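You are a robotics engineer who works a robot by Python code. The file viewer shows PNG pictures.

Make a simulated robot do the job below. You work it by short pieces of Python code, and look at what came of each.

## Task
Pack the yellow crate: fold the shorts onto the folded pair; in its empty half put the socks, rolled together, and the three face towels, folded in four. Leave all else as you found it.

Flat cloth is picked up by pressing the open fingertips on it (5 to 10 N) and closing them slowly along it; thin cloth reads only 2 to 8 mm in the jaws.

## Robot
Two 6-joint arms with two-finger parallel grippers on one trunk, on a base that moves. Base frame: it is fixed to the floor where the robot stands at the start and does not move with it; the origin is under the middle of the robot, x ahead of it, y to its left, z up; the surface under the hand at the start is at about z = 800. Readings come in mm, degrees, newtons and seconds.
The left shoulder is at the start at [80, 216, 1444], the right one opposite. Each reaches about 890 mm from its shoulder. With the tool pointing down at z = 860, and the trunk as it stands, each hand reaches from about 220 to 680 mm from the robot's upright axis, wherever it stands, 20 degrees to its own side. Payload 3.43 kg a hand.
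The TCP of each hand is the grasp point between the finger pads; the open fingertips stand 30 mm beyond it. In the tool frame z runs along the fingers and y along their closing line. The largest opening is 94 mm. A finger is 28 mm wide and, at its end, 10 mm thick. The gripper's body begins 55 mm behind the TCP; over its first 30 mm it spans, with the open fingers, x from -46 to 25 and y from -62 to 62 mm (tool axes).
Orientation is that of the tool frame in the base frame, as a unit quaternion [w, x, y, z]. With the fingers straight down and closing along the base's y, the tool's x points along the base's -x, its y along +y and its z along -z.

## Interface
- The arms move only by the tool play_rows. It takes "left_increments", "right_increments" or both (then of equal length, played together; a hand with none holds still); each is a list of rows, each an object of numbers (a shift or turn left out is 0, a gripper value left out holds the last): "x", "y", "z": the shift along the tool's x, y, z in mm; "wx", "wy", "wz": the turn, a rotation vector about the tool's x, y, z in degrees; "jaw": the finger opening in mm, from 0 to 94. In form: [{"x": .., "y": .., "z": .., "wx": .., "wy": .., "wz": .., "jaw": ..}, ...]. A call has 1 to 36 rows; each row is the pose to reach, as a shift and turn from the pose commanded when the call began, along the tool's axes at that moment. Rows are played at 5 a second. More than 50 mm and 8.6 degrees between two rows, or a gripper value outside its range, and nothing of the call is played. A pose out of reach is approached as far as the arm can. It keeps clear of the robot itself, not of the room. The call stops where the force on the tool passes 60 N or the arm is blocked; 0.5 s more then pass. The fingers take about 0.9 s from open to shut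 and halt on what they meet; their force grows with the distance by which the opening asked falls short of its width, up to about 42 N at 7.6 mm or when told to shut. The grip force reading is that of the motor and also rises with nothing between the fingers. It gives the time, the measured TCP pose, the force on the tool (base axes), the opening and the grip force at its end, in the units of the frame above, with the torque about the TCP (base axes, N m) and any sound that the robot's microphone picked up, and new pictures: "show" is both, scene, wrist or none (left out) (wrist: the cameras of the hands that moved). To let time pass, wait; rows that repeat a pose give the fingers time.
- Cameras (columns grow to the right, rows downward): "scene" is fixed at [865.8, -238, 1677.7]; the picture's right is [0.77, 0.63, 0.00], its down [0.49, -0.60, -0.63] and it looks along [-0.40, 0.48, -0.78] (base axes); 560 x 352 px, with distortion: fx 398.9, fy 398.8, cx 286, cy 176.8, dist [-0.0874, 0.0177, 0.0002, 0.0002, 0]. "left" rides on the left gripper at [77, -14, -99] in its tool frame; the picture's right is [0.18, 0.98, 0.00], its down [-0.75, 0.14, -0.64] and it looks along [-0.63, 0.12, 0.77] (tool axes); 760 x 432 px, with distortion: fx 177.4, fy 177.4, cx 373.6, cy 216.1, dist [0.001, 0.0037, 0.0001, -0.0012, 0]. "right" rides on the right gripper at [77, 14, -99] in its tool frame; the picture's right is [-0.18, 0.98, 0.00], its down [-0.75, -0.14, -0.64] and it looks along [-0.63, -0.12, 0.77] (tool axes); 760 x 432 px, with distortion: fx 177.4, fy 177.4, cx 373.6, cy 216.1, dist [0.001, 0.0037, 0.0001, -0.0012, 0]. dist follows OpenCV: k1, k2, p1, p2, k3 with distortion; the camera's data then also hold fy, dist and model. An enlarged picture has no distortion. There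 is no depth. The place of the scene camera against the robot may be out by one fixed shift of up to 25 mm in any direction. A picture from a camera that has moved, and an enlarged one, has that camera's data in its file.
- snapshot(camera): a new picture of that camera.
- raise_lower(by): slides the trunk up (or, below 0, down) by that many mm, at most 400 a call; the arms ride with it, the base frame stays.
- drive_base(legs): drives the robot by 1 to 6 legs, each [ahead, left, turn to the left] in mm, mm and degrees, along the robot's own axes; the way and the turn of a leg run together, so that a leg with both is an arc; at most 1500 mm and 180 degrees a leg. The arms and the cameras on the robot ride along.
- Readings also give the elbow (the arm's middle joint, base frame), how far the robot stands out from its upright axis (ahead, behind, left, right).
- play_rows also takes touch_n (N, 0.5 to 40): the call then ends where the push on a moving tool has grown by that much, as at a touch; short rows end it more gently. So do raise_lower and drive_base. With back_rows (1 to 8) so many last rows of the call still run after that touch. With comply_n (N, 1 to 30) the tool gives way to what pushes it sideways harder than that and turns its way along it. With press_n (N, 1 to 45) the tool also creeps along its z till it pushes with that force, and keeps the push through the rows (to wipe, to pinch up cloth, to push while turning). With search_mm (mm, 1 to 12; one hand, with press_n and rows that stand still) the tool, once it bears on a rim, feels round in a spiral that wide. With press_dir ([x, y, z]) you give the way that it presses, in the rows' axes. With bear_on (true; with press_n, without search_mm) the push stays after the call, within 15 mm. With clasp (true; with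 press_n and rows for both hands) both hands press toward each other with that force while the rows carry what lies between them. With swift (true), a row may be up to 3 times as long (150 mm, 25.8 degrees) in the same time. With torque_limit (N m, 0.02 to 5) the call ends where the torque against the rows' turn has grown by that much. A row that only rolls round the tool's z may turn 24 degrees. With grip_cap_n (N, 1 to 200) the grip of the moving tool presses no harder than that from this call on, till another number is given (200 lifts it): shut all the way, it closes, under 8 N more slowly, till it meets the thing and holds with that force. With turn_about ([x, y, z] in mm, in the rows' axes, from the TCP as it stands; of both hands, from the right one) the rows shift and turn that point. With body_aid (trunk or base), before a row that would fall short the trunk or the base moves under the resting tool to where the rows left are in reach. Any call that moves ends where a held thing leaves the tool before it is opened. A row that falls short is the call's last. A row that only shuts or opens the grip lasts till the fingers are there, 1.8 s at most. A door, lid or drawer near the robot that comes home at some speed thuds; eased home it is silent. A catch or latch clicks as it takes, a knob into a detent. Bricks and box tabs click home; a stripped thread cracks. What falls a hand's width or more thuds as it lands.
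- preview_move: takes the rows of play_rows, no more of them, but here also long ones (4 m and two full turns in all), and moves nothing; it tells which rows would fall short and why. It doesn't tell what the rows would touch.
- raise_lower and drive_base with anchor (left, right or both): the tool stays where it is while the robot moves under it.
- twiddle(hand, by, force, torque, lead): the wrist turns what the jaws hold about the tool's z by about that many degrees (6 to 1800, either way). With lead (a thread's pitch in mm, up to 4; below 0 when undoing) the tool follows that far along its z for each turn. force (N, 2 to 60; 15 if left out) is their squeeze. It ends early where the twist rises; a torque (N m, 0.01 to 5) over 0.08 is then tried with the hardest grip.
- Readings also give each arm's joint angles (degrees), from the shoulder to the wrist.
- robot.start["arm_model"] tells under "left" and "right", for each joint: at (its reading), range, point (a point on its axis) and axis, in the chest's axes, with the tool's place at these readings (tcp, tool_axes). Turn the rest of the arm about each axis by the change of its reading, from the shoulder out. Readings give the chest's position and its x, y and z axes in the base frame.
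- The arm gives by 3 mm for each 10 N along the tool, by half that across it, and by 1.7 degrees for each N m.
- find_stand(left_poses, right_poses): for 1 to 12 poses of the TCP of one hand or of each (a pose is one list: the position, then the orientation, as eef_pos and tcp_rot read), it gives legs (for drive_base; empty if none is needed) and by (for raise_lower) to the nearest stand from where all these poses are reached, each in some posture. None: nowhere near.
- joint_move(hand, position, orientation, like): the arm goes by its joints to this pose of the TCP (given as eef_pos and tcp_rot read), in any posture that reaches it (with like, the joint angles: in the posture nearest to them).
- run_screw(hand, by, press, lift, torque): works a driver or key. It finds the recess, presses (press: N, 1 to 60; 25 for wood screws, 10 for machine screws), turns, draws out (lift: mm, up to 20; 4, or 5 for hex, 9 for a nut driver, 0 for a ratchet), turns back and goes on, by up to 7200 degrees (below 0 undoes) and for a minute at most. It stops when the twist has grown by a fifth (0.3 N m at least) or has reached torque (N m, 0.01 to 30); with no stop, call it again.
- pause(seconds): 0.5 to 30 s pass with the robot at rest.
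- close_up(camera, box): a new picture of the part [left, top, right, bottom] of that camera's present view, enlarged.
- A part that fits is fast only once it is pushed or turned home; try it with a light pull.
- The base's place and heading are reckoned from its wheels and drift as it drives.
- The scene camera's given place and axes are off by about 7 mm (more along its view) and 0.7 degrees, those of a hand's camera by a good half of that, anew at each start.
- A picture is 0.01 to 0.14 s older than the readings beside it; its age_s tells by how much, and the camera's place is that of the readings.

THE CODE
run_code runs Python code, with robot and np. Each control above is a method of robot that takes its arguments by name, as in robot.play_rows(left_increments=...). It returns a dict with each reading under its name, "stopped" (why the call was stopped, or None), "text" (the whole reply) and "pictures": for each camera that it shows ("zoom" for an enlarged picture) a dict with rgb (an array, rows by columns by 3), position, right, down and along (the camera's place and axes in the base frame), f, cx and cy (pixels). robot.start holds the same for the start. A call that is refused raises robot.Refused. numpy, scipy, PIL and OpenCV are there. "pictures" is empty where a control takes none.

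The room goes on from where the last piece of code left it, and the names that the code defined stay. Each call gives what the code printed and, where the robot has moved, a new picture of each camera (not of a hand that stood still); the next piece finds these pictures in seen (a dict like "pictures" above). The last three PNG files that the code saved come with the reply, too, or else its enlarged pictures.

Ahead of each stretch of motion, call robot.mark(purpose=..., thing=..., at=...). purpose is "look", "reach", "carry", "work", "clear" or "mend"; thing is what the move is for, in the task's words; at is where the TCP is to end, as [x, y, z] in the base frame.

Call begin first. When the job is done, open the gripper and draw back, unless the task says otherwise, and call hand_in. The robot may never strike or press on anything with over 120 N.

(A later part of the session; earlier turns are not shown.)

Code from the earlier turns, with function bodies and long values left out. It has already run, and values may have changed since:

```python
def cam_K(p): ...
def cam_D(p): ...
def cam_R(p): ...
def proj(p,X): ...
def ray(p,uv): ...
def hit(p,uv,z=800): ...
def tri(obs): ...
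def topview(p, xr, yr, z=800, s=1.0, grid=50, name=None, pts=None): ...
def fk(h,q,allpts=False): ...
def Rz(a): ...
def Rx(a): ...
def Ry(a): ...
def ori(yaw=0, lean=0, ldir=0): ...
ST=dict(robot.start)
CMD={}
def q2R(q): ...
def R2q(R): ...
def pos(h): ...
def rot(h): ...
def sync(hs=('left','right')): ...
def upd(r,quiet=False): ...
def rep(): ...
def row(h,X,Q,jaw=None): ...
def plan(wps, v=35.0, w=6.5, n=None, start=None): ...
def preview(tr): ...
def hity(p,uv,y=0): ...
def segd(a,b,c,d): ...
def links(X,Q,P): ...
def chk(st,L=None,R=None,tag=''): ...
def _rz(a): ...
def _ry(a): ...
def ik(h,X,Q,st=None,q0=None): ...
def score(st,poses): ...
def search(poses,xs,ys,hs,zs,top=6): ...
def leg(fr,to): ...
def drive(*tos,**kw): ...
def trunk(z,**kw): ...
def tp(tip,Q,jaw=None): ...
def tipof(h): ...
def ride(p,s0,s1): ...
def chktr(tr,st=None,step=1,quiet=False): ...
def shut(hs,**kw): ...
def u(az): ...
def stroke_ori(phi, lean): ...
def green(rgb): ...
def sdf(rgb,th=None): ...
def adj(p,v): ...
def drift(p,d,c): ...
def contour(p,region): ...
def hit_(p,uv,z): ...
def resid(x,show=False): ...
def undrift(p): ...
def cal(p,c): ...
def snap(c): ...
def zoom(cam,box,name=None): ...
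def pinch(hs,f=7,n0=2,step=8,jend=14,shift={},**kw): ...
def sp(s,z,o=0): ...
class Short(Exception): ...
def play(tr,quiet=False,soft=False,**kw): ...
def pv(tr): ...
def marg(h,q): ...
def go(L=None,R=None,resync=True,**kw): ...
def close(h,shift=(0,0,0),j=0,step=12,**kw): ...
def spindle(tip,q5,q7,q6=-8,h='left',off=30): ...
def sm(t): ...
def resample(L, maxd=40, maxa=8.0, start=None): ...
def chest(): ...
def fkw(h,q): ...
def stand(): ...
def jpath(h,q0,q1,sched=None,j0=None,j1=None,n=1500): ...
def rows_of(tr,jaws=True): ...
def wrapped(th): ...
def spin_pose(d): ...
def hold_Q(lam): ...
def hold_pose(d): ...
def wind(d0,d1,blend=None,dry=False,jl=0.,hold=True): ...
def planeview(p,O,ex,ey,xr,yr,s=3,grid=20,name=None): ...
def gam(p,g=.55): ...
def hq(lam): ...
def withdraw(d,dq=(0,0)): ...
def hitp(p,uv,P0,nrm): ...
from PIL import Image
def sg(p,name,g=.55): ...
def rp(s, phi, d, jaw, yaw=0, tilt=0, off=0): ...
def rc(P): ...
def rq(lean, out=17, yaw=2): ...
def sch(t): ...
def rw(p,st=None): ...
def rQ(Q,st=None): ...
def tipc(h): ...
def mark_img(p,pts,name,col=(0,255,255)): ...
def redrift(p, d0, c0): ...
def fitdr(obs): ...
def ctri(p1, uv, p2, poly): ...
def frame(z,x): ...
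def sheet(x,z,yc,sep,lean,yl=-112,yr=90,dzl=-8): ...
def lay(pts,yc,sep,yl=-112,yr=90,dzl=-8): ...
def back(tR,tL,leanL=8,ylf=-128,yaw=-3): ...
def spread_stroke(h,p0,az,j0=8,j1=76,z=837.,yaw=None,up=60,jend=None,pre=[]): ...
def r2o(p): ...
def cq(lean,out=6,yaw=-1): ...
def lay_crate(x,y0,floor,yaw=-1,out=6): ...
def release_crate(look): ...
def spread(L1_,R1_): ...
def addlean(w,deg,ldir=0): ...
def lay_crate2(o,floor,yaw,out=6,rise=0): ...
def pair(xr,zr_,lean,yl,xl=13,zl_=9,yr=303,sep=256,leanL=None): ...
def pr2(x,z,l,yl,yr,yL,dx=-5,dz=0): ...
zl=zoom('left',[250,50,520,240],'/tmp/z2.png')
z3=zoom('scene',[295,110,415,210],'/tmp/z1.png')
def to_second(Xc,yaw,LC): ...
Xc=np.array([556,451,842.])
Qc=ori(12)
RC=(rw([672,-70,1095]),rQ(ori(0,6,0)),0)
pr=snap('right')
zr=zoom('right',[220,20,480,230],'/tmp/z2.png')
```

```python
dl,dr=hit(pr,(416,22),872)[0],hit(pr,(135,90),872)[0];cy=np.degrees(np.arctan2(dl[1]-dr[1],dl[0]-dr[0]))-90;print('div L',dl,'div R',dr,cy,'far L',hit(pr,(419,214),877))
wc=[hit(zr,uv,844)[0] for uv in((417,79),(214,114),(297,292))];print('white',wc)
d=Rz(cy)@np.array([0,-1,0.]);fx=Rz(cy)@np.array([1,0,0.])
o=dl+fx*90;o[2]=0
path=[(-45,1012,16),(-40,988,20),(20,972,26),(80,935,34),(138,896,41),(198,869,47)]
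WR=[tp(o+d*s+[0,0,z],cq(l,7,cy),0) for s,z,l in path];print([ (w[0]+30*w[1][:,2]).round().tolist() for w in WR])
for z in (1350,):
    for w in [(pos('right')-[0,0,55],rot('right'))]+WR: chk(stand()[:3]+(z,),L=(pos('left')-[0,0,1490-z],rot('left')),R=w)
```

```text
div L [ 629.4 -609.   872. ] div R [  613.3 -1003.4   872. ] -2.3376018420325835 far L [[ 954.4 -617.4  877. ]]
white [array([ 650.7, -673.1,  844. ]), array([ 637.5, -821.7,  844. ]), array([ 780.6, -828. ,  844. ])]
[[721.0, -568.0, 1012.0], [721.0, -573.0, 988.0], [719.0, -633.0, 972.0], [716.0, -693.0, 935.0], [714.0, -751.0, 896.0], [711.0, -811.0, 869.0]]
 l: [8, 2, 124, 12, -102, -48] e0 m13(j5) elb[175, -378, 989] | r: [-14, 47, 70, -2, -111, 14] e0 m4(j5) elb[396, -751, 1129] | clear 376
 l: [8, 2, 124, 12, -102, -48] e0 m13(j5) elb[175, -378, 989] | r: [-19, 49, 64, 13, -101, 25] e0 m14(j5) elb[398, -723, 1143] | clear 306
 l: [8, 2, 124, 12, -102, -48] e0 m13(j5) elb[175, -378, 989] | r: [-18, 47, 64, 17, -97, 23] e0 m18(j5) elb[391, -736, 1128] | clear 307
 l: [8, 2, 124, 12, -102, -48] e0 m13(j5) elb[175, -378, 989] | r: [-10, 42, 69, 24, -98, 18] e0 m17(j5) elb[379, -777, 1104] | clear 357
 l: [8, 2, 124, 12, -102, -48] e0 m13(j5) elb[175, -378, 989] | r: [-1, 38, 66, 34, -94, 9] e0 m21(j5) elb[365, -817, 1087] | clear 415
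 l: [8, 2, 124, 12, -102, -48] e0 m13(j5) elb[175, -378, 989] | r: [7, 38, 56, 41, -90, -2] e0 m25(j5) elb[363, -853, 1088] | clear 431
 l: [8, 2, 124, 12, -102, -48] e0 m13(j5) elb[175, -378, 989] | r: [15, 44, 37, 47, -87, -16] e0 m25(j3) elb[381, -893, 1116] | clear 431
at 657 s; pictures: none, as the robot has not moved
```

```python
path=[(-45,1012,16),(-40,988,20),(20,972,26),(80,935,34),(137,896,41),(194,868,47)]
o=dl+fx*93;o[2]=0
WR=[tp(o+d*s+[0,0,z],cq(l,7,cy),0) for s,z,l in path]
robot.mark(purpose='carry',thing='face towel (red)',at=WR[-1][0].round().tolist())
trunk(1438);trunk(1350,anchor='right');CMD['right'][2]=0.
go(R=WR,v=20,w=5)
zr=zoom('right',[240,30,600,260],'/tmp/z2.png')
```

```text
t 658.2 stop: None | stand (39.7, -598.0, -1.8165758710111803, 1438.1)
  left [537.2, -384.2, 1049.0] z [0.41, -0.16, -0.9] y [0.69, 0.7, 0.19] F [-2.6, 2.3, -0.6] jaw 45.9 0.1 q [7.7, 2.0, 0.0, 123.9, 12.0, -102.1, -47.8]
  right [709.0, -688.9, 1038.7] z [0.1, -0.01, -0.99] y [0.03, 1.0, -0.0] F [-0.8, 1.4, -2.5] jaw 7.8 35.8 q [-14.4, 42.8, 0.0, 62.0, -1.6, -99.3, 14.0]
t 660.1 stop: None | stand (40.0, -598.2, -1.8165758710111803, 1350.1)
  left [537.2, -384.7, 961.4] z [0.41, -0.16, -0.9] y [0.69, 0.7, 0.19] F [-2.2, 0.5, 1.2] jaw 45.9 0.1 q [7.7, 2.0, 0.0, 124.0, 11.9, -102.2, -47.8]
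  right [709.1, -689.4, 1039.3] z [0.1, -0.01, -0.99] y [0.03, 1.0, -0.0] F [-0.8, 0.7, -1.4] jaw 7.8 36.1 q [-14.4, 47.1, 0.0, 70.2, -1.7, -111.8, 13.6]
N 23 margin(deg,joint,row) {'right': (4.1, 5, 0)} clear (306, 5) elbow z 989 max dq 6 q end {'right': [14, 45, 0, 35, 47, -86, -17]}
t 665.3 stop: None | stand (39.7, -598.2, -1.8165758710111803, 1350.2)
  left [536.9, -384.6, 960.8] z [0.41, -0.16, -0.9] y [0.69, 0.7, 0.19] F [-2.2, 0.4, 1.4] jaw 45.9 0.1 q [7.7, 2.0, 0.0, 123.9, 11.9, -102.1, -47.8]
  right [709.5, -827.8, 887.1] z [0.15, 0.72, -0.68] y [0.03, 0.68, 0.73] F [-0.4, -0.4, 0.2] jaw 7.5 33.9 q [13.9, 44.9, 0.0, 34.8, 47.5, -85.8, -16.7]
at 665 s; pictures: scene, right, left, z2.png
```

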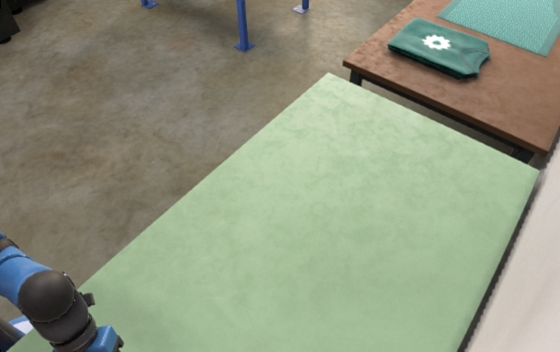

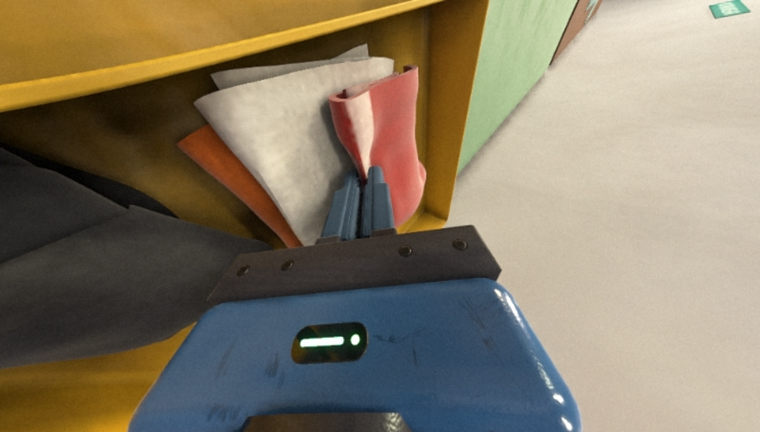

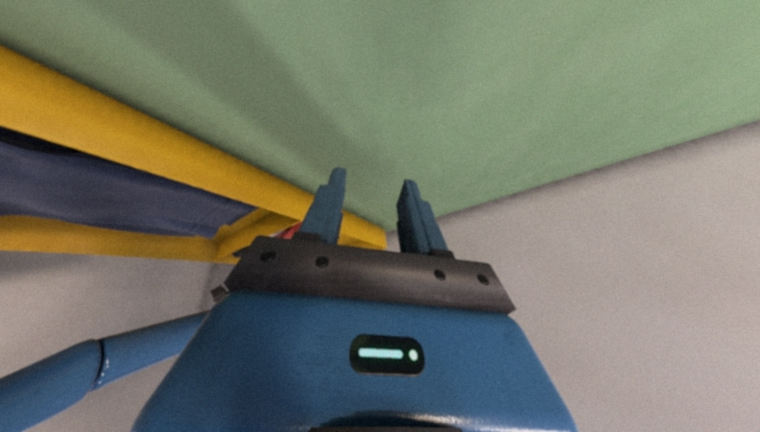

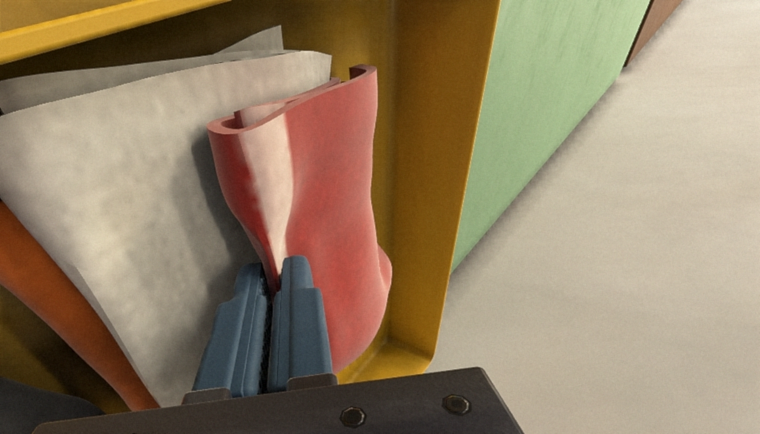

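```python
pr=snap('right')
for nm,uv,z in [('orange corner',(178,145),826),('white fold corner',(195,103),844),('white free corner',(394,58),844),('white low corner',(367,44),828),('red free corner',(418,67),850),('red free corner',(418,67),865),('red fold near',(329,98),865),('socks',(178,218),820),('divL',(445,0),872)]:
    print(nm,hit(pr,uv,z))
print(tipof('right'),pr['position'])
z1=zoom('right',[315,45,445,135]);sg(z1,'/tmp/z1.png',.8)
z2=zoom('left',[240,195,366,267]);sg(z2,'/tmp/z2.png',.8)
t1=topview(pr,(600,860),(-920,-600),z=846,s=2.2,name='/tmp/z3.png',grid=50)
```

```text
orange corner [[ 645.6 -884.3  826. ]]
white fold corner [[ 632.  -866.7  844. ]]
white free corner [[ 650.5 -724.6  844. ]]
white low corner [[ 637.9 -736.7  828. ]]
red free corner [[ 663.6 -698.3  850. ]]
red free corner [[ 658.2 -722.   865. ]]
red fold near [[ 648.1 -813.1  865. ]]
socks [[ 677.5 -914.   820. ]]
divL [[ 628.2 -697.1  872. ]]
[ 714.  -806.2  866.8] [ 622.3 -879.6  964.7]
at 666 s; pictures: z1.png, z2.png, z3.png
```

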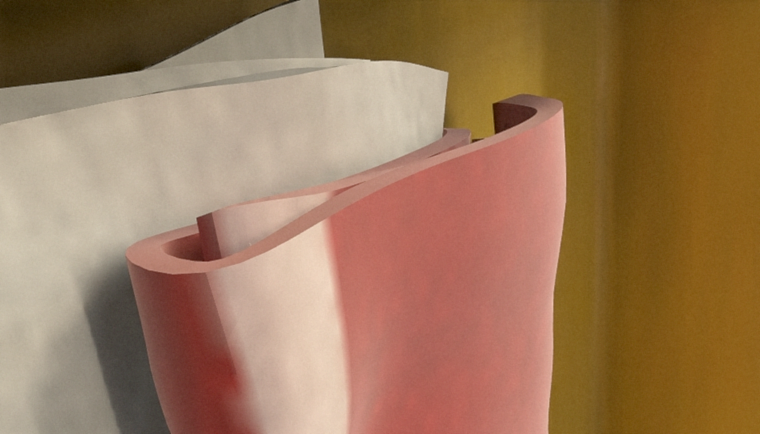

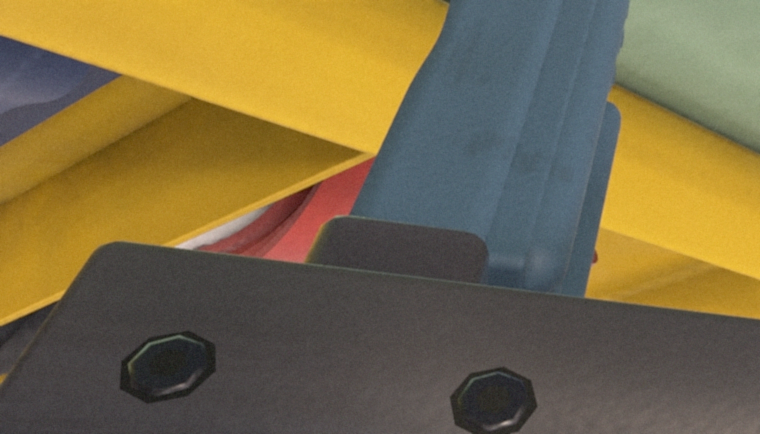

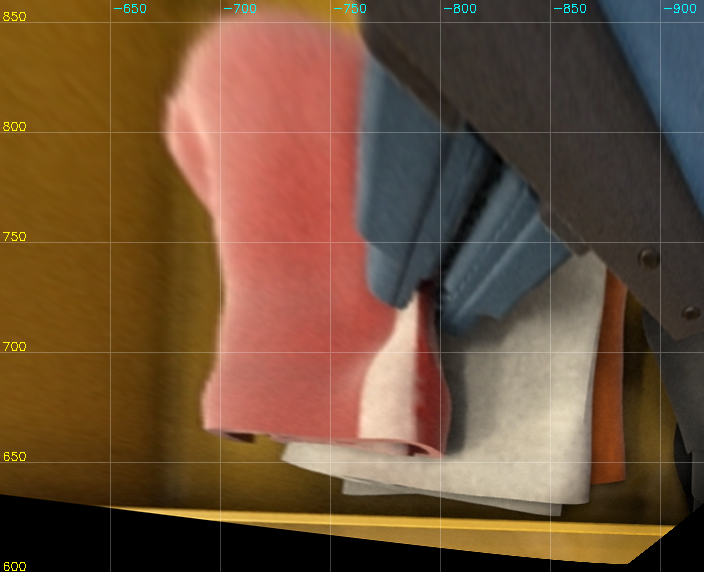

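```python
CMD['right'][2]=0.
WR=[tp([715,-775,910],cq(46,7,cy),0),tp([716,-755,960],cq(45,7,cy),0),tp([716,-762,995],cq(45,7,cy),0)]
robot.mark(purpose='mend',thing='face towel (red)',at=WR[-1][0].round().tolist())
go(R=WR,v=18)
pr=snap('right');z1=zoom('right',[230,20,480,230],'/tmp/z1.png');z2=zoom('left',[215,165,375,275],'/tmp/z2.png')
```

```text
N 10 margin(deg,joint,row) {'right': (13.7, 5, 9)} clear (431, 0) elbow z 989 max dq 5 q end {'right': [9, 41, 0, 67, 47, -101, 7]}
t 668.8 stop: None | stand (39.9, -598.3, -1.8165758710111803, 1350.2)
  left [537.0, -384.8, 960.8] z [0.41, -0.16, -0.9] y [0.69, 0.7, 0.19] F [-2.3, 0.5, 1.3] jaw 45.9 0.1 q [7.7, 2.0, 0.0, 123.9, 11.9, -102.1, -47.8]
  right [711.0, -782.5, 1016.5] z [0.15, 0.69, -0.7] y [0.04, 0.71, 0.71] F [0.2, 0.2, -0.3] jaw 7.1 34.2 q [9.0, 40.6, 0.0, 67.1, 46.5, -101.5, 7.1]
at 669 s; pictures: scene, right, z1.png, z2.png
```

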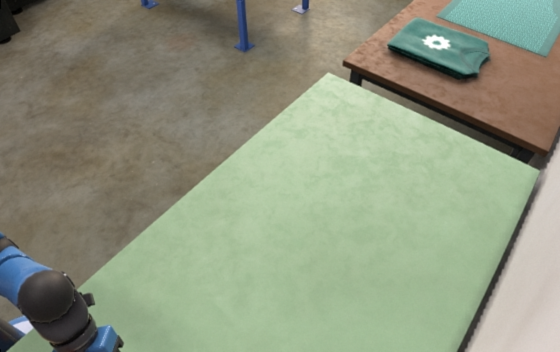

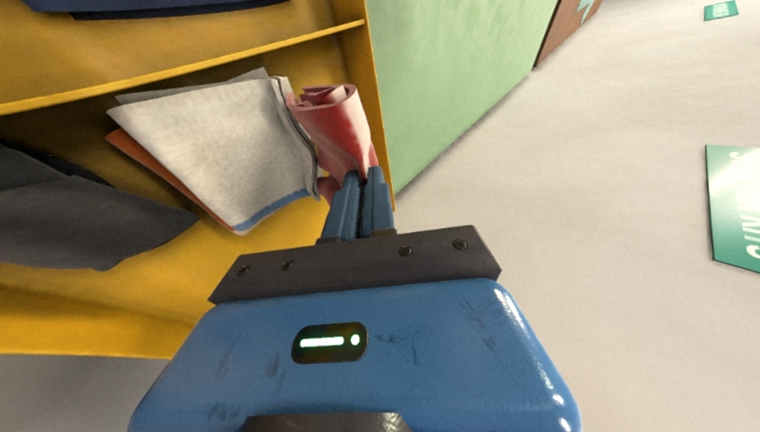

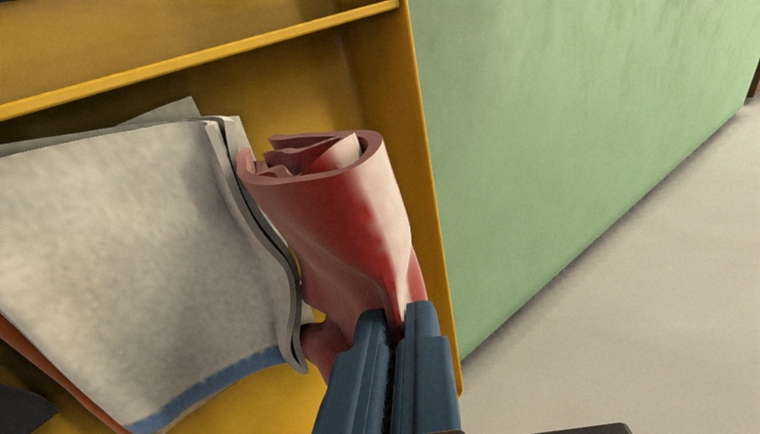

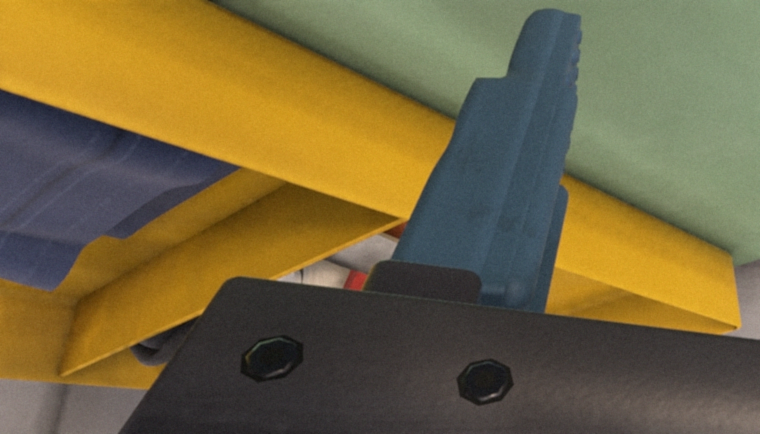

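```python
z1=zoom('right',[255,55,385,140]);sg(z1,'/tmp/z1.png',.8);z2=zoom('right',[265,140,395,225]);sg(z2,'/tmp/z2.png',.8)
print(pr['position'])
for z in (844,860,875):
    print(z,'white near top corner',hit(pr,(272,78),z),'far',hit(pr,(311,194),z),'red low near',hit(pr,(289,96),z+10),'red far corner',hit(pr,(319,181),z+10))
print('low corner',hit(pr,(263,67),828),'fold',hit(pr,(106,111),844),hit(pr,(236,234),844),'orange',hit(pr,(106,136),826),'socks',hit(pr,(198,217),830))
t1=topview(pr,(600,860),(-960,-640),z=846,s=2.2,name='/tmp/z3.png',grid=50)
```

```text
[ 624.3 -831.1 1096.6]
844 white near top corner [[ 646.5 -736.5  844. ]] far [[ 791.9 -770.   844. ]] red low near [[ 664.8 -732.2  854. ]] red far corner [[ 775.1 -750.8  854. ]]
860 white near top corner [[ 645.1 -742.5  860. ]] far [[ 781.2 -773.9  860. ]] red low near [[ 662.1 -738.7  870. ]] red far corner [[ 765.2 -756.1  870. ]]
875 white near top corner [[ 643.8 -748.1  875. ]] far [[ 771.3 -777.5  875. ]] red low near [[ 659.6 -744.8  885. ]] red far corner [[ 755.8 -761.   885. ]]
low corner [[ 637.  -733.8  828. ]] fold [[ 630.8 -864.4  844. ]] [[ 772.7 -881.7  844. ]] orange [[ 644.6 -881.4  826. ]] socks [[ 735.  -893.2  830. ]]
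at 669 s; pictures: z1.png, z2.png, z3.png
```

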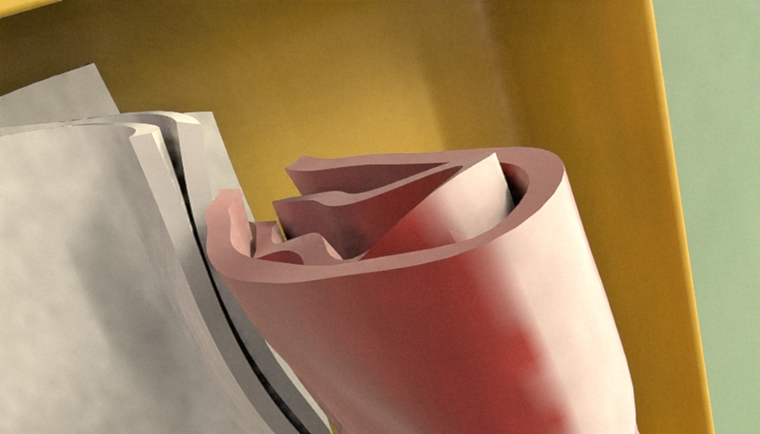

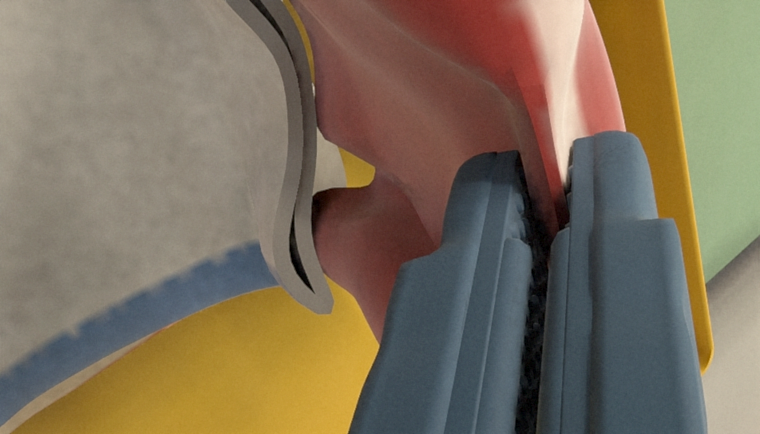

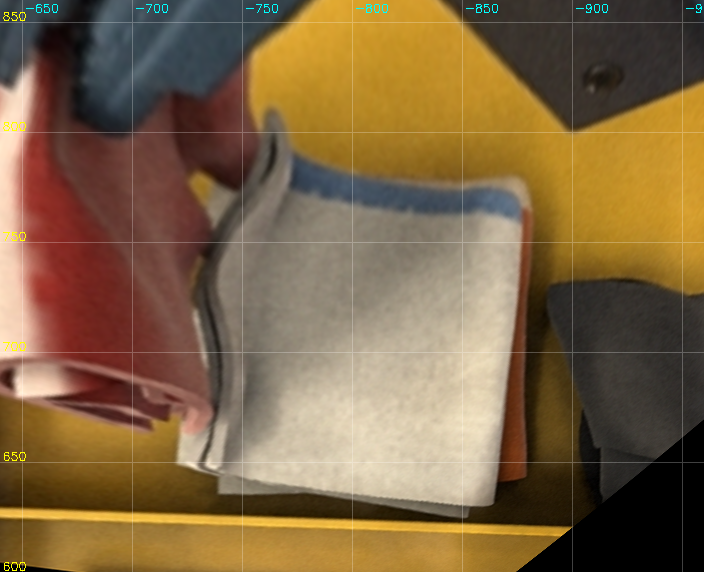

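```python
WR=[tp([718,-715,1000],cq(38,7,cy),0),tp([719,-680,1015],cq(30,7,cy),0)]
robot.mark(purpose='mend',thing='face towel (white)',at=WR[-1][0].round().tolist())
go(R=WR,v=16)
pr=snap('right');z1=zoom('right',[130,20,440,240],'/tmp/z1.png');z2=zoom('left',[215,165,375,275],'/tmp/z2.png')
t1=topview(pr,(600,860),(-960,-640),z=846,s=2.2,name='/tmp/z3.png',grid=50)
```

```text
N 8 margin(deg,joint,row) {'right': (11.1, 5, 7)} clear (407, 7) elbow z 989 max dq 3 q end {'right': [-4, 43, 0, 74, 30, -104, 17]}
t 671.0 stop: None | stand (39.9, -598.3, -1.8165758710111803, 1350.2)
  left [537.0, -384.8, 960.8] z [0.41, -0.16, -0.9] y [0.69, 0.7, 0.19] F [-2.3, 0.6, 1.3] jaw 45.9 0.1 q [7.7, 2.0, 0.0, 123.9, 11.9, -102.1, -47.8]
  right [714.4, -694.3, 1040.9] z [0.14, 0.5, -0.86] y [0.03, 0.86, 0.5] F [0.5, 0.9, 0.2] jaw 7.1 33.8 q [-3.8, 42.4, 0.0, 74.2, 30.4, -103.8, 16.8]
at 671 s; pictures: scene, right, z1.png, z2.png, z3.png
```

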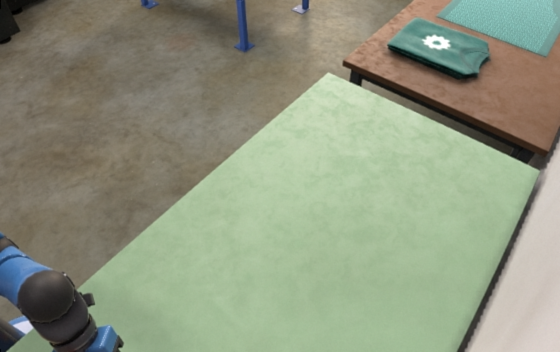

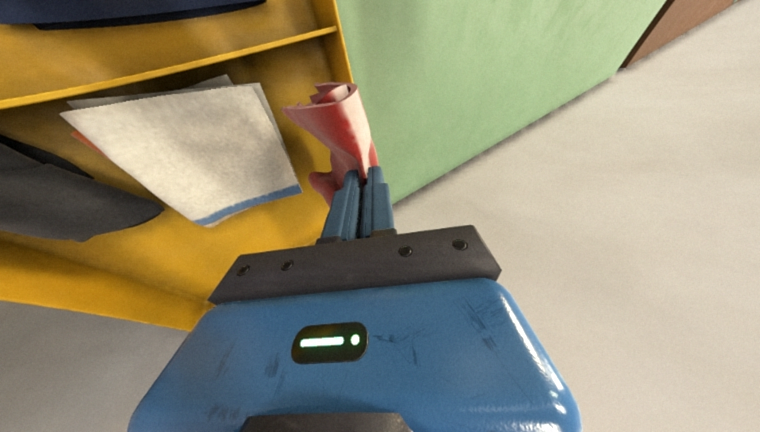

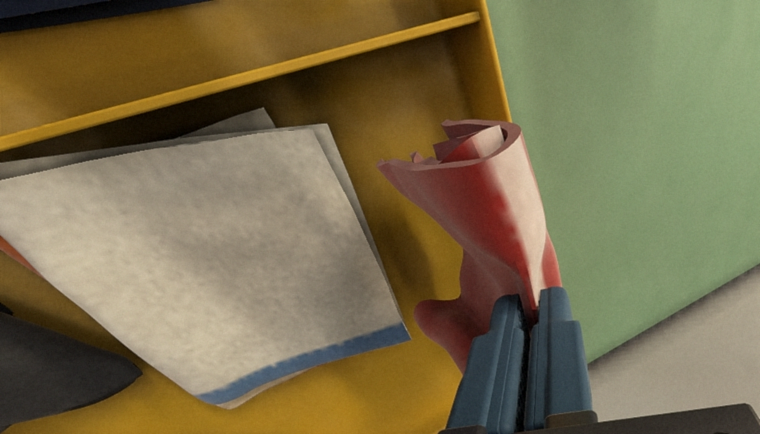

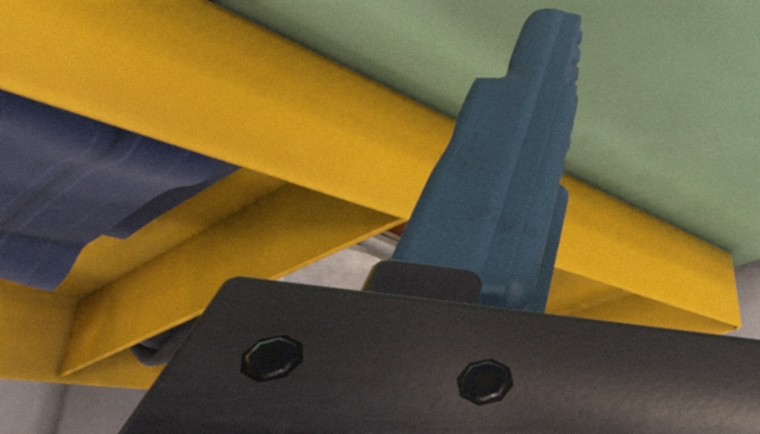

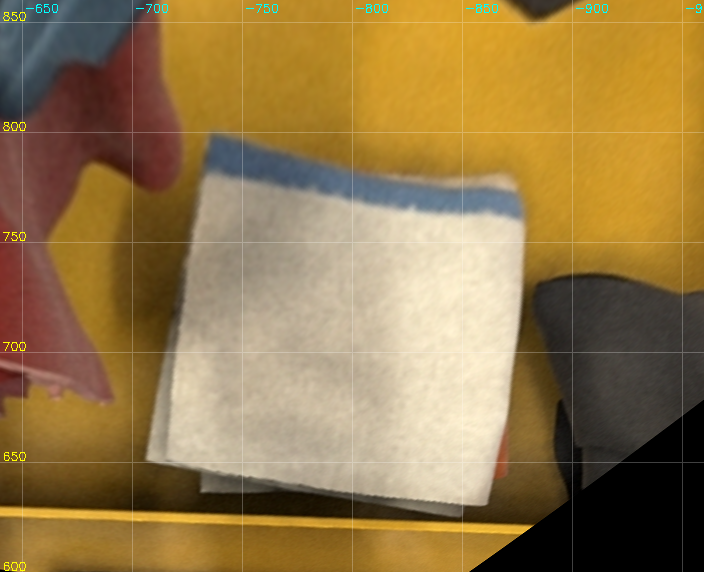

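```python
yw=-5;d=Rz(yw)@np.array([0,-1,0.]);o=np.array([722,-703,0.])
path=[(0,843+150,20),(2,843+128,24),(24,843+114,30),(70,843+88,36),(118,843+52,41),(154,843+26,46)]
WR=[tp(o+d*s+[0,0,z],cq(l,7,yw),0) for s,z,l in path];CMD['right'][2]=0.
robot.mark(purpose='carry',thing='face towel (red)',at=WR[-1][0].round().tolist())
go(R=WR,v=16,w=5)
pr=snap('right');z1=zoom('right',[230,20,480,230],'/tmp/z1.png')
t1=topview(pr,(600,860),(-960,-640),z=858,s=2.2,name='/tmp/z3.png',grid=50)
```

```text
N 18 margin(deg,joint,row) {'right': (10.6, 5, 1)} clear (409, 0) elbow z 989 max dq 5 q end {'right': [19, 45, 0, 36, 46, -88, -17]}
t 675.2 stop: None | stand (39.8, -598.3, -1.8165758710111803, 1350.2)
  left [536.9, -384.7, 960.8] z [0.41, -0.16, -0.9] y [0.69, 0.7, 0.19] F [-1.9, 0.2, 1.2] jaw 45.9 0.1 q [7.7, 2.0, 0.0, 123.9, 11.9, -102.1, -47.8]
  right [702.9, -878.3, 890.4] z [0.18, 0.7, -0.69] y [0.06, 0.7, 0.72] F [-0.4, 0.4, 0.3] jaw 7.1 32.4 q [18.5, 44.6, 0.0, 36.5, 45.9, -87.8, -17.1]
at 675 s; pictures: scene, right, z1.png, z3.png
```

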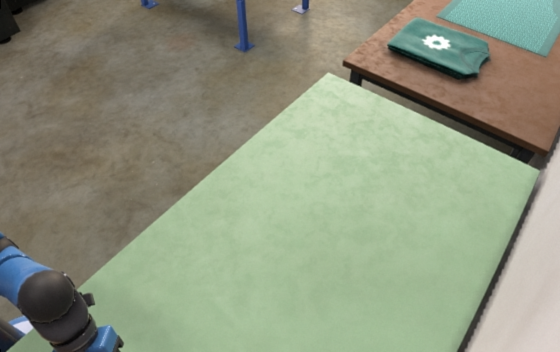

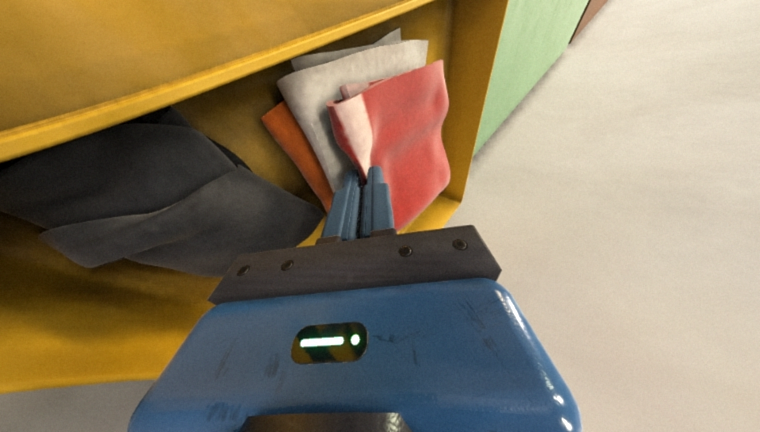

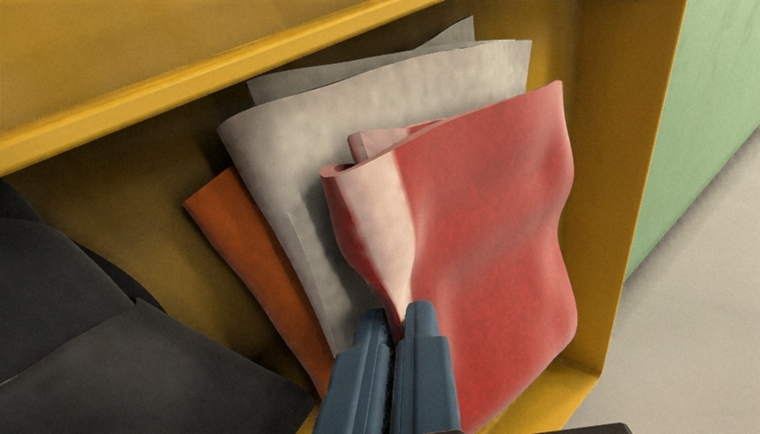

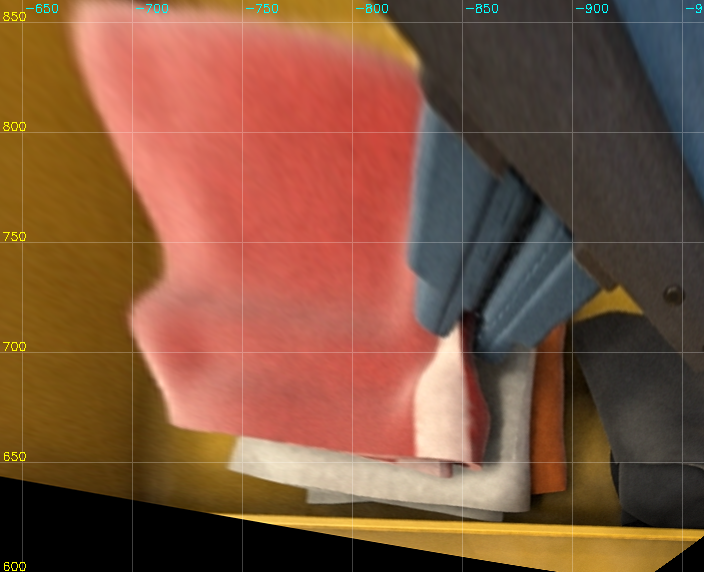

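```python
z1=zoom('right',[320,50,460,150]);sg(z1,'/tmp/z1.png',.8);z2=zoom('left',[235,190,361,262]);sg(z2,'/tmp/z2.png',.8)
pl_=snap('left');sg(pl_,'/tmp/z3.png',.8)
```

```text
at 675 s; pictures: z1.png, z2.png, z3.png
```

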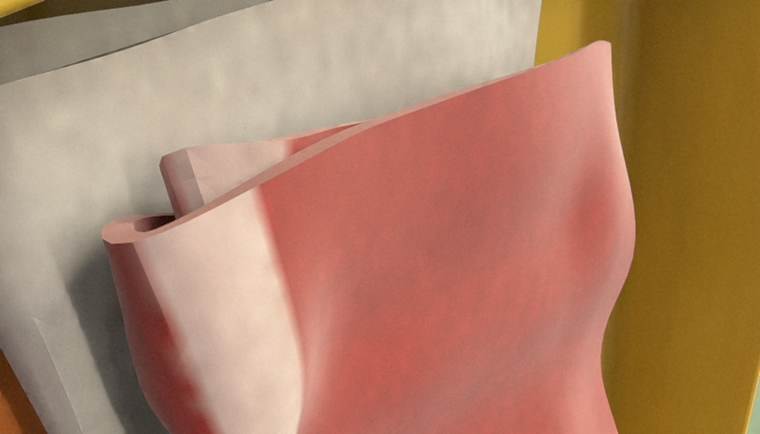

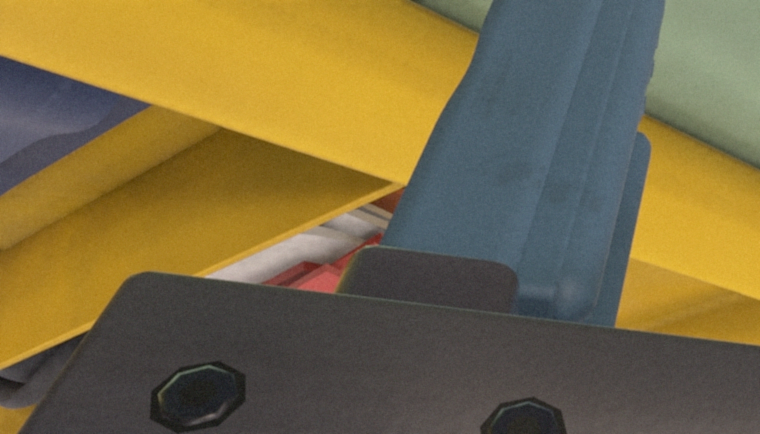

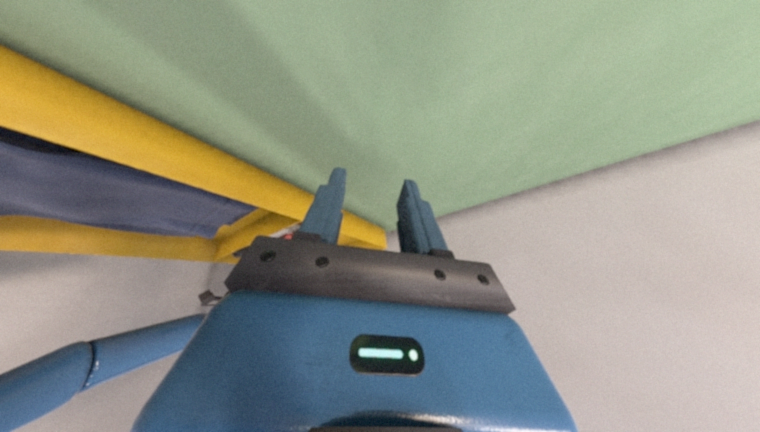

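```python
QV=ori(-72,38,-72);cam=np.array([625,-490,1005.]);XV=cam-QV@np.array([77,-14,-99.]);print(XV.round())
robot.mark(purpose='look',thing='face towel (red)',at=XV.round().tolist())
go(L=[(XV,QV,80)])
pl_=snap('left');c=proj(pl_,[715,-760,855])[0];print(c)
z2=zoom('left',[c[0]-80,c[1]-48,c[0]+80,c[1]+44]);Image.fromarray(gam(z2,.8)['rgb'][::-1,::-1]).save('/tmp/z2.png')
```

```text
[ 676. -601.  974.]
N 9 margin(deg,joint,row) {'left': (13.0, 5, 0)} clear (366, 8) elbow z 990 max dq 7 q end {'left': [-9, 30, 0, 82, 33, -91, -55]}
t 678.1 stop: None | stand (39.9, -598.3, -1.8165758710111803, 1350.2)
  left [675.2, -600.5, 974.0] z [0.19, -0.58, -0.79] y [0.95, 0.31, 0.0] F [-2.0, 0.3, -0.6] jaw 78.5 0.0 q [-8.9, 29.3, 0.0, 82.6, 32.4, -91.1, -54.5]
  right [702.8, -878.1, 890.2] z [0.18, 0.7, -0.69] y [0.06, 0.7, 0.71] F [0.1, 0.3, 0.8] jaw 7.1 32.4 q [18.5, 44.6, 0.0, 36.6, 45.8, -87.8, -17.0]
[361.5 165.3]
at 678 s; pictures: scene, left, z2.png
```

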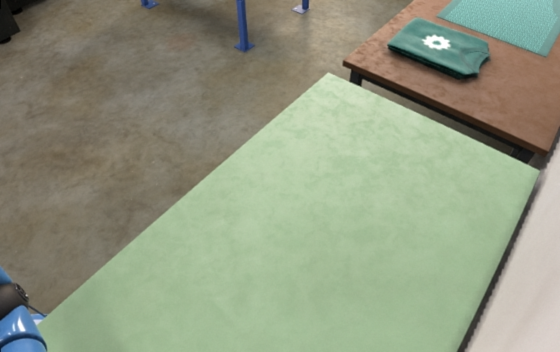

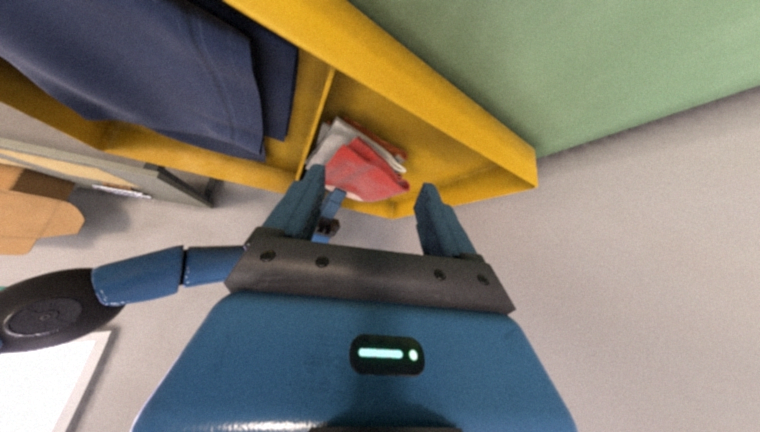

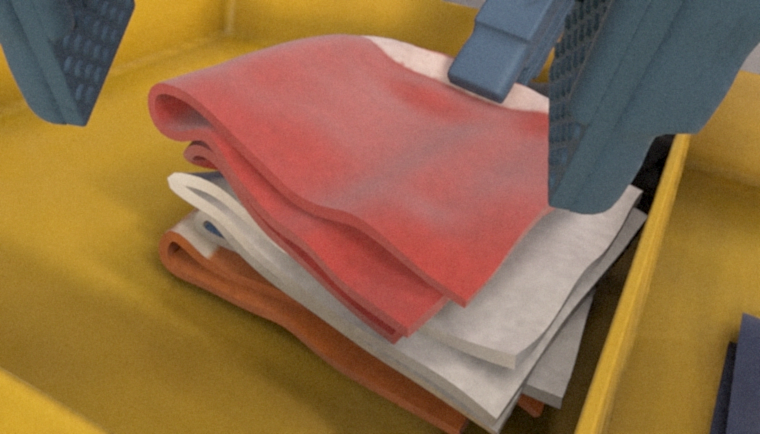

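```python
look=(np.array([690,-880,1000.]),cq(10,14,cy),44)
robot.mark(purpose='clear',thing='face towel (red)',at=look[0].tolist())
release_crate(look)
zr=zoom('right',[230,30,540,220],'/tmp/z1.png');pr=snap('right')
t1=topview(zr,(590,860),(-1020,-680),z=862,s=2.0,name='/tmp/z3.png',grid=50)
z2=zoom('left',[c[0]-80,c[1]-52,c[0]+80,c[1]+44]);Image.fromarray(gam(z2,.8)['rgb'][::-1,::-1]).save('/tmp/z2.png')
```

```text
N 15 margin(deg,joint,row) {'right': (9.3, 5, 14)} clear (325, 14) elbow z 1053 max dq 10 q end {'right': [9, 35, 0, 84, 12, -106, -2]}
every row is in reach
t 682.0 stop: None | stand (39.9, -598.3, -1.8165758710111803, 1350.2)
  left [675.6, -600.6, 973.6] z [0.19, -0.58, -0.79] y [0.95, 0.31, 0.0] F [-1.1, -1.2, 0.9] jaw 78.5 0.1 q [-8.9, 29.3, 0.0, 82.4, 32.4, -91.0, -54.5]
  right [690.9, -880.1, 1000.2] z [0.25, 0.16, -0.96] y [0.04, 0.98, 0.18] F [-0.3, 0.0, -0.2] jaw 44.2 0.1 q [8.6, 35.4, 0.0, 83.3, 12.1, -105.9, -2.2]
at 682 s; pictures: scene, right, z1.png, z3.png, z2.png
```

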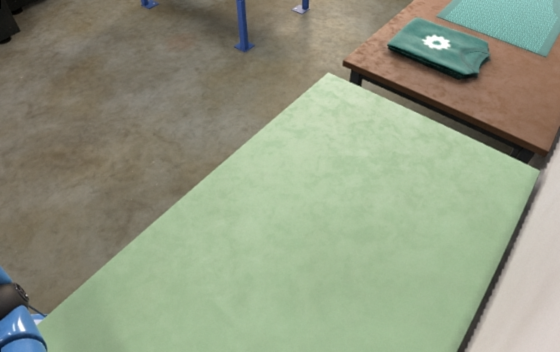

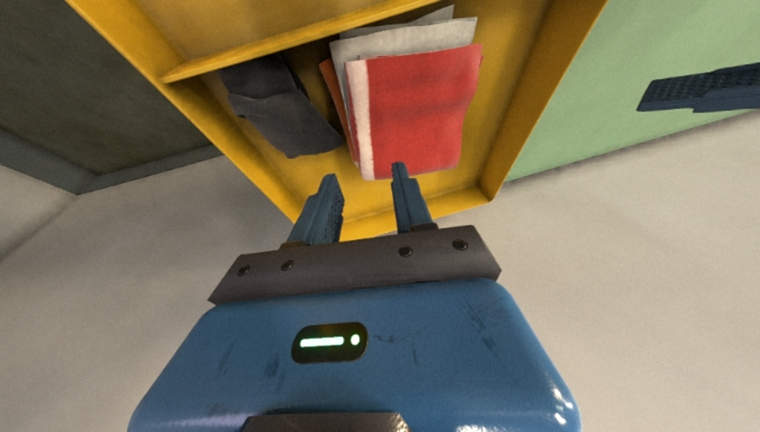

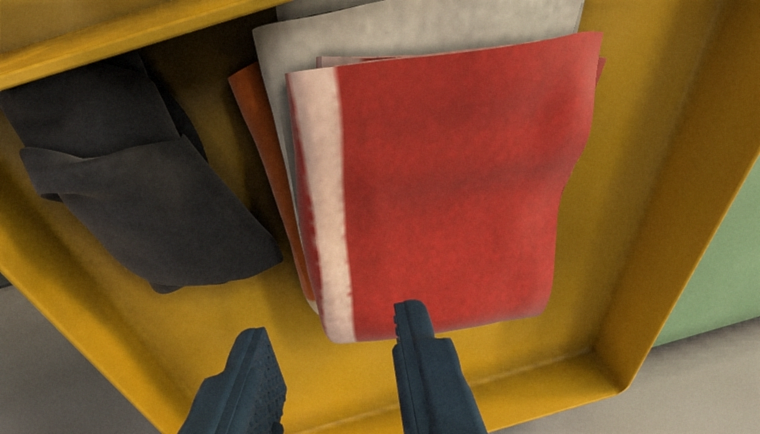

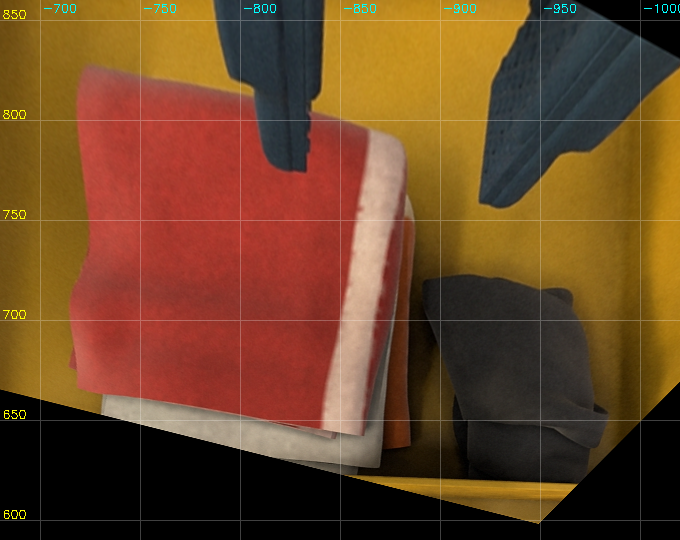

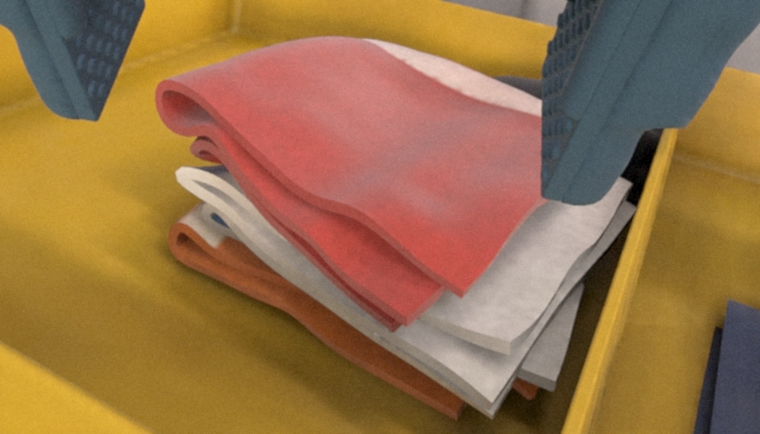

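```python
H,Wd=z2['rgb'].shape[:2]
fl=lambda u,v:(Wd-1-u,H-1-v)
print('red far-left top',tri([(z2,fl(160,88)),(zr,(545,312))]))
print('red near-left top',tri([(z2,fl(461,293)),(zr,(602,33))]),'red lower',tri([(z2,fl(398,326)),(zr,(605,59))]))
print('white top',tri([(z2,fl(508,350)),(pr,(467,18))]),'white 2nd',tri([(z2,fl(494,408)),(pr,(477,19))]),'white low',tri([(z2,fl(555,386)),(pr,(454,6))]))
for nm,uv,z in [('orange a',(458,417),813),('orange b',(530,396),820),('orange far',(172,245),818),('white far1',(180,178),850),('white far2',(208,215),836)]: print(nm,hit(z2,fl(*uv),z))
z4=zoom('left',[318,105,418,175]);Image.fromarray(gam(z4,.7)['rgb'][::-1,::-1]).save('/tmp/z2.png')
z5=zoom('right',[200,30,370,170]);sg(z5,'/tmp/z1.png',.5)
```

```text
red far-left top (array([ 803.2, -734.5,  883.3]), [0.9, 0.9])
red near-left top (array([ 668.4, -715.4,  856.9]), [0.4, 0.4]) red lower (array([ 683.2, -703.2,  845.9]), [0.6, 0.6])
white top (array([ 650.5, -725.2,  836.7]), [2.4, 2.4]) white 2nd (array([ 652.6, -708.7,  828.3]), [0.9, 0.9]) white low (array([ 637.8, -734.6,  824.5]), [0.4, 0.4])
orange a [[ 663.2 -716.7  813. ]]
orange b [[ 644. -731.  820.]]
orange far [[ 790.5 -734.3  818. ]]
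white far1 [[ 787.5 -731.5  850. ]]
white far2 [[ 775.9 -735.9  836. ]]
at 682 s; pictures: z2.png, z1.png
```

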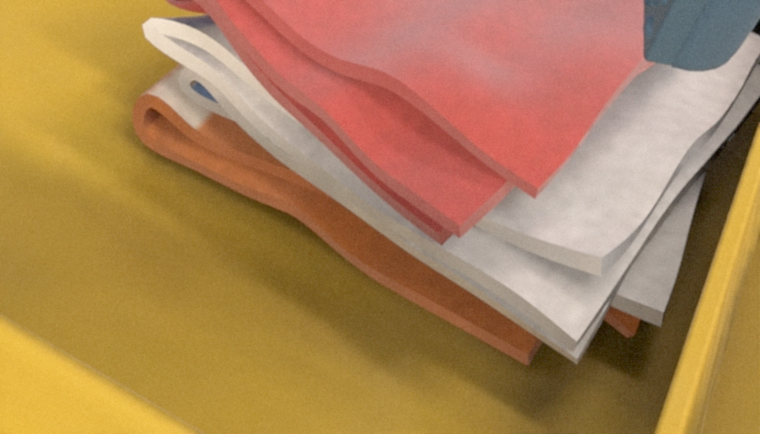

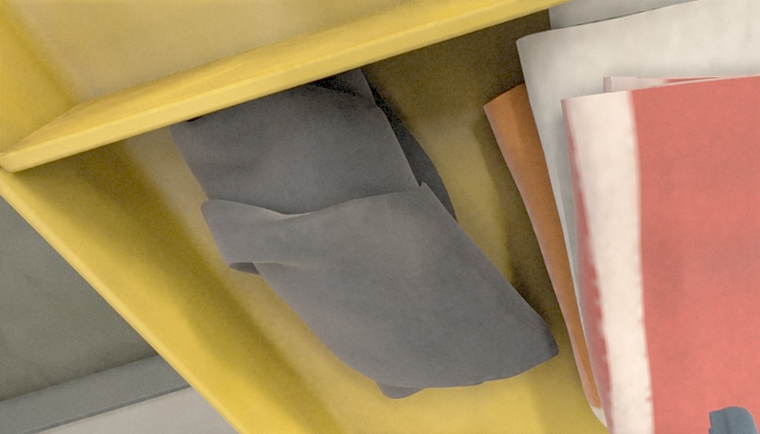

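```python
robot.mark(purpose='clear',thing='yellow crate',at=[480,-830,1120])
trunk(1480)
go(L=[(rw([450,130,1110]),rQ(ori(-25,26,-15)),80)],R=[(rw([440,-215,1110]),rQ(ori(0,26,0)),80)])
pr=snap('right');pl_=snap('left')
zr=zoom('right',[170,0,590,240]);Image.fromarray(gam(zr,.75)['rgb'][::-1,::-1]).save('/tmp/z1.png')
zl=zoom('left',[0,0,420,240]);Image.fromarray(gam(zl,.75)['rgb'][::-1,::-1]).save('/tmp/z2.png')
```

```text
t 684.1 stop: None | stand (39.9, -598.4, -1.8165758710111803, 1479.3)
  left [675.4, -600.4, 1102.8] z [0.19, -0.58, -0.79] y [0.95, 0.31, 0.0] F [0.4, -0.4, 0.1] jaw 78.5 0.1 q [-8.8, 29.3, 0.0, 82.5, 32.4, -91.0, -54.5]
  right [690.4, -880.5, 1129.1] z [0.24, 0.16, -0.96] y [0.04, 0.98, 0.18] F [-1.6, 0.7, -0.4] jaw 44.2 0.1 q [8.6, 35.4, 0.0, 83.3, 12.2, -105.9, -2.3]
N 9 margin(deg,joint,row) {'left': (10.5, 5, 8), 'right': (5.5, 5, 3)} clear (328, 0) elbow z 1115 max dq 8 q end {'left': [-12, -2, 0, 132, 1, -105, -12], 'right': [0, -5, 0, 136, 0, -105, 0]}
t 687.0 stop: None | stand (39.9, -598.4, -1.8165758710111803, 1479.3)
  left [494.7, -482.2, 1110.6] z [0.42, -0.13, -0.9] y [0.44, 0.9, 0.07] F [-0.5, -0.5, -0.5] jaw 78.5 0.2 q [-12.0, -1.7, 0.0, 132.4, 1.7, -104.8, -12.4]
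  right [473.2, -827.3, 1109.9] z [0.44, -0.01, -0.9] y [0.03, 1.0, 0.01] F [-0.7, -0.9, -0.9] jaw 81.3 0.1 q [0.1, -5.0, 0.0, 135.7, 0.4, -104.5, 0.2]
at 687 s; pictures: scene, right, left, z1.png, z2.png
```

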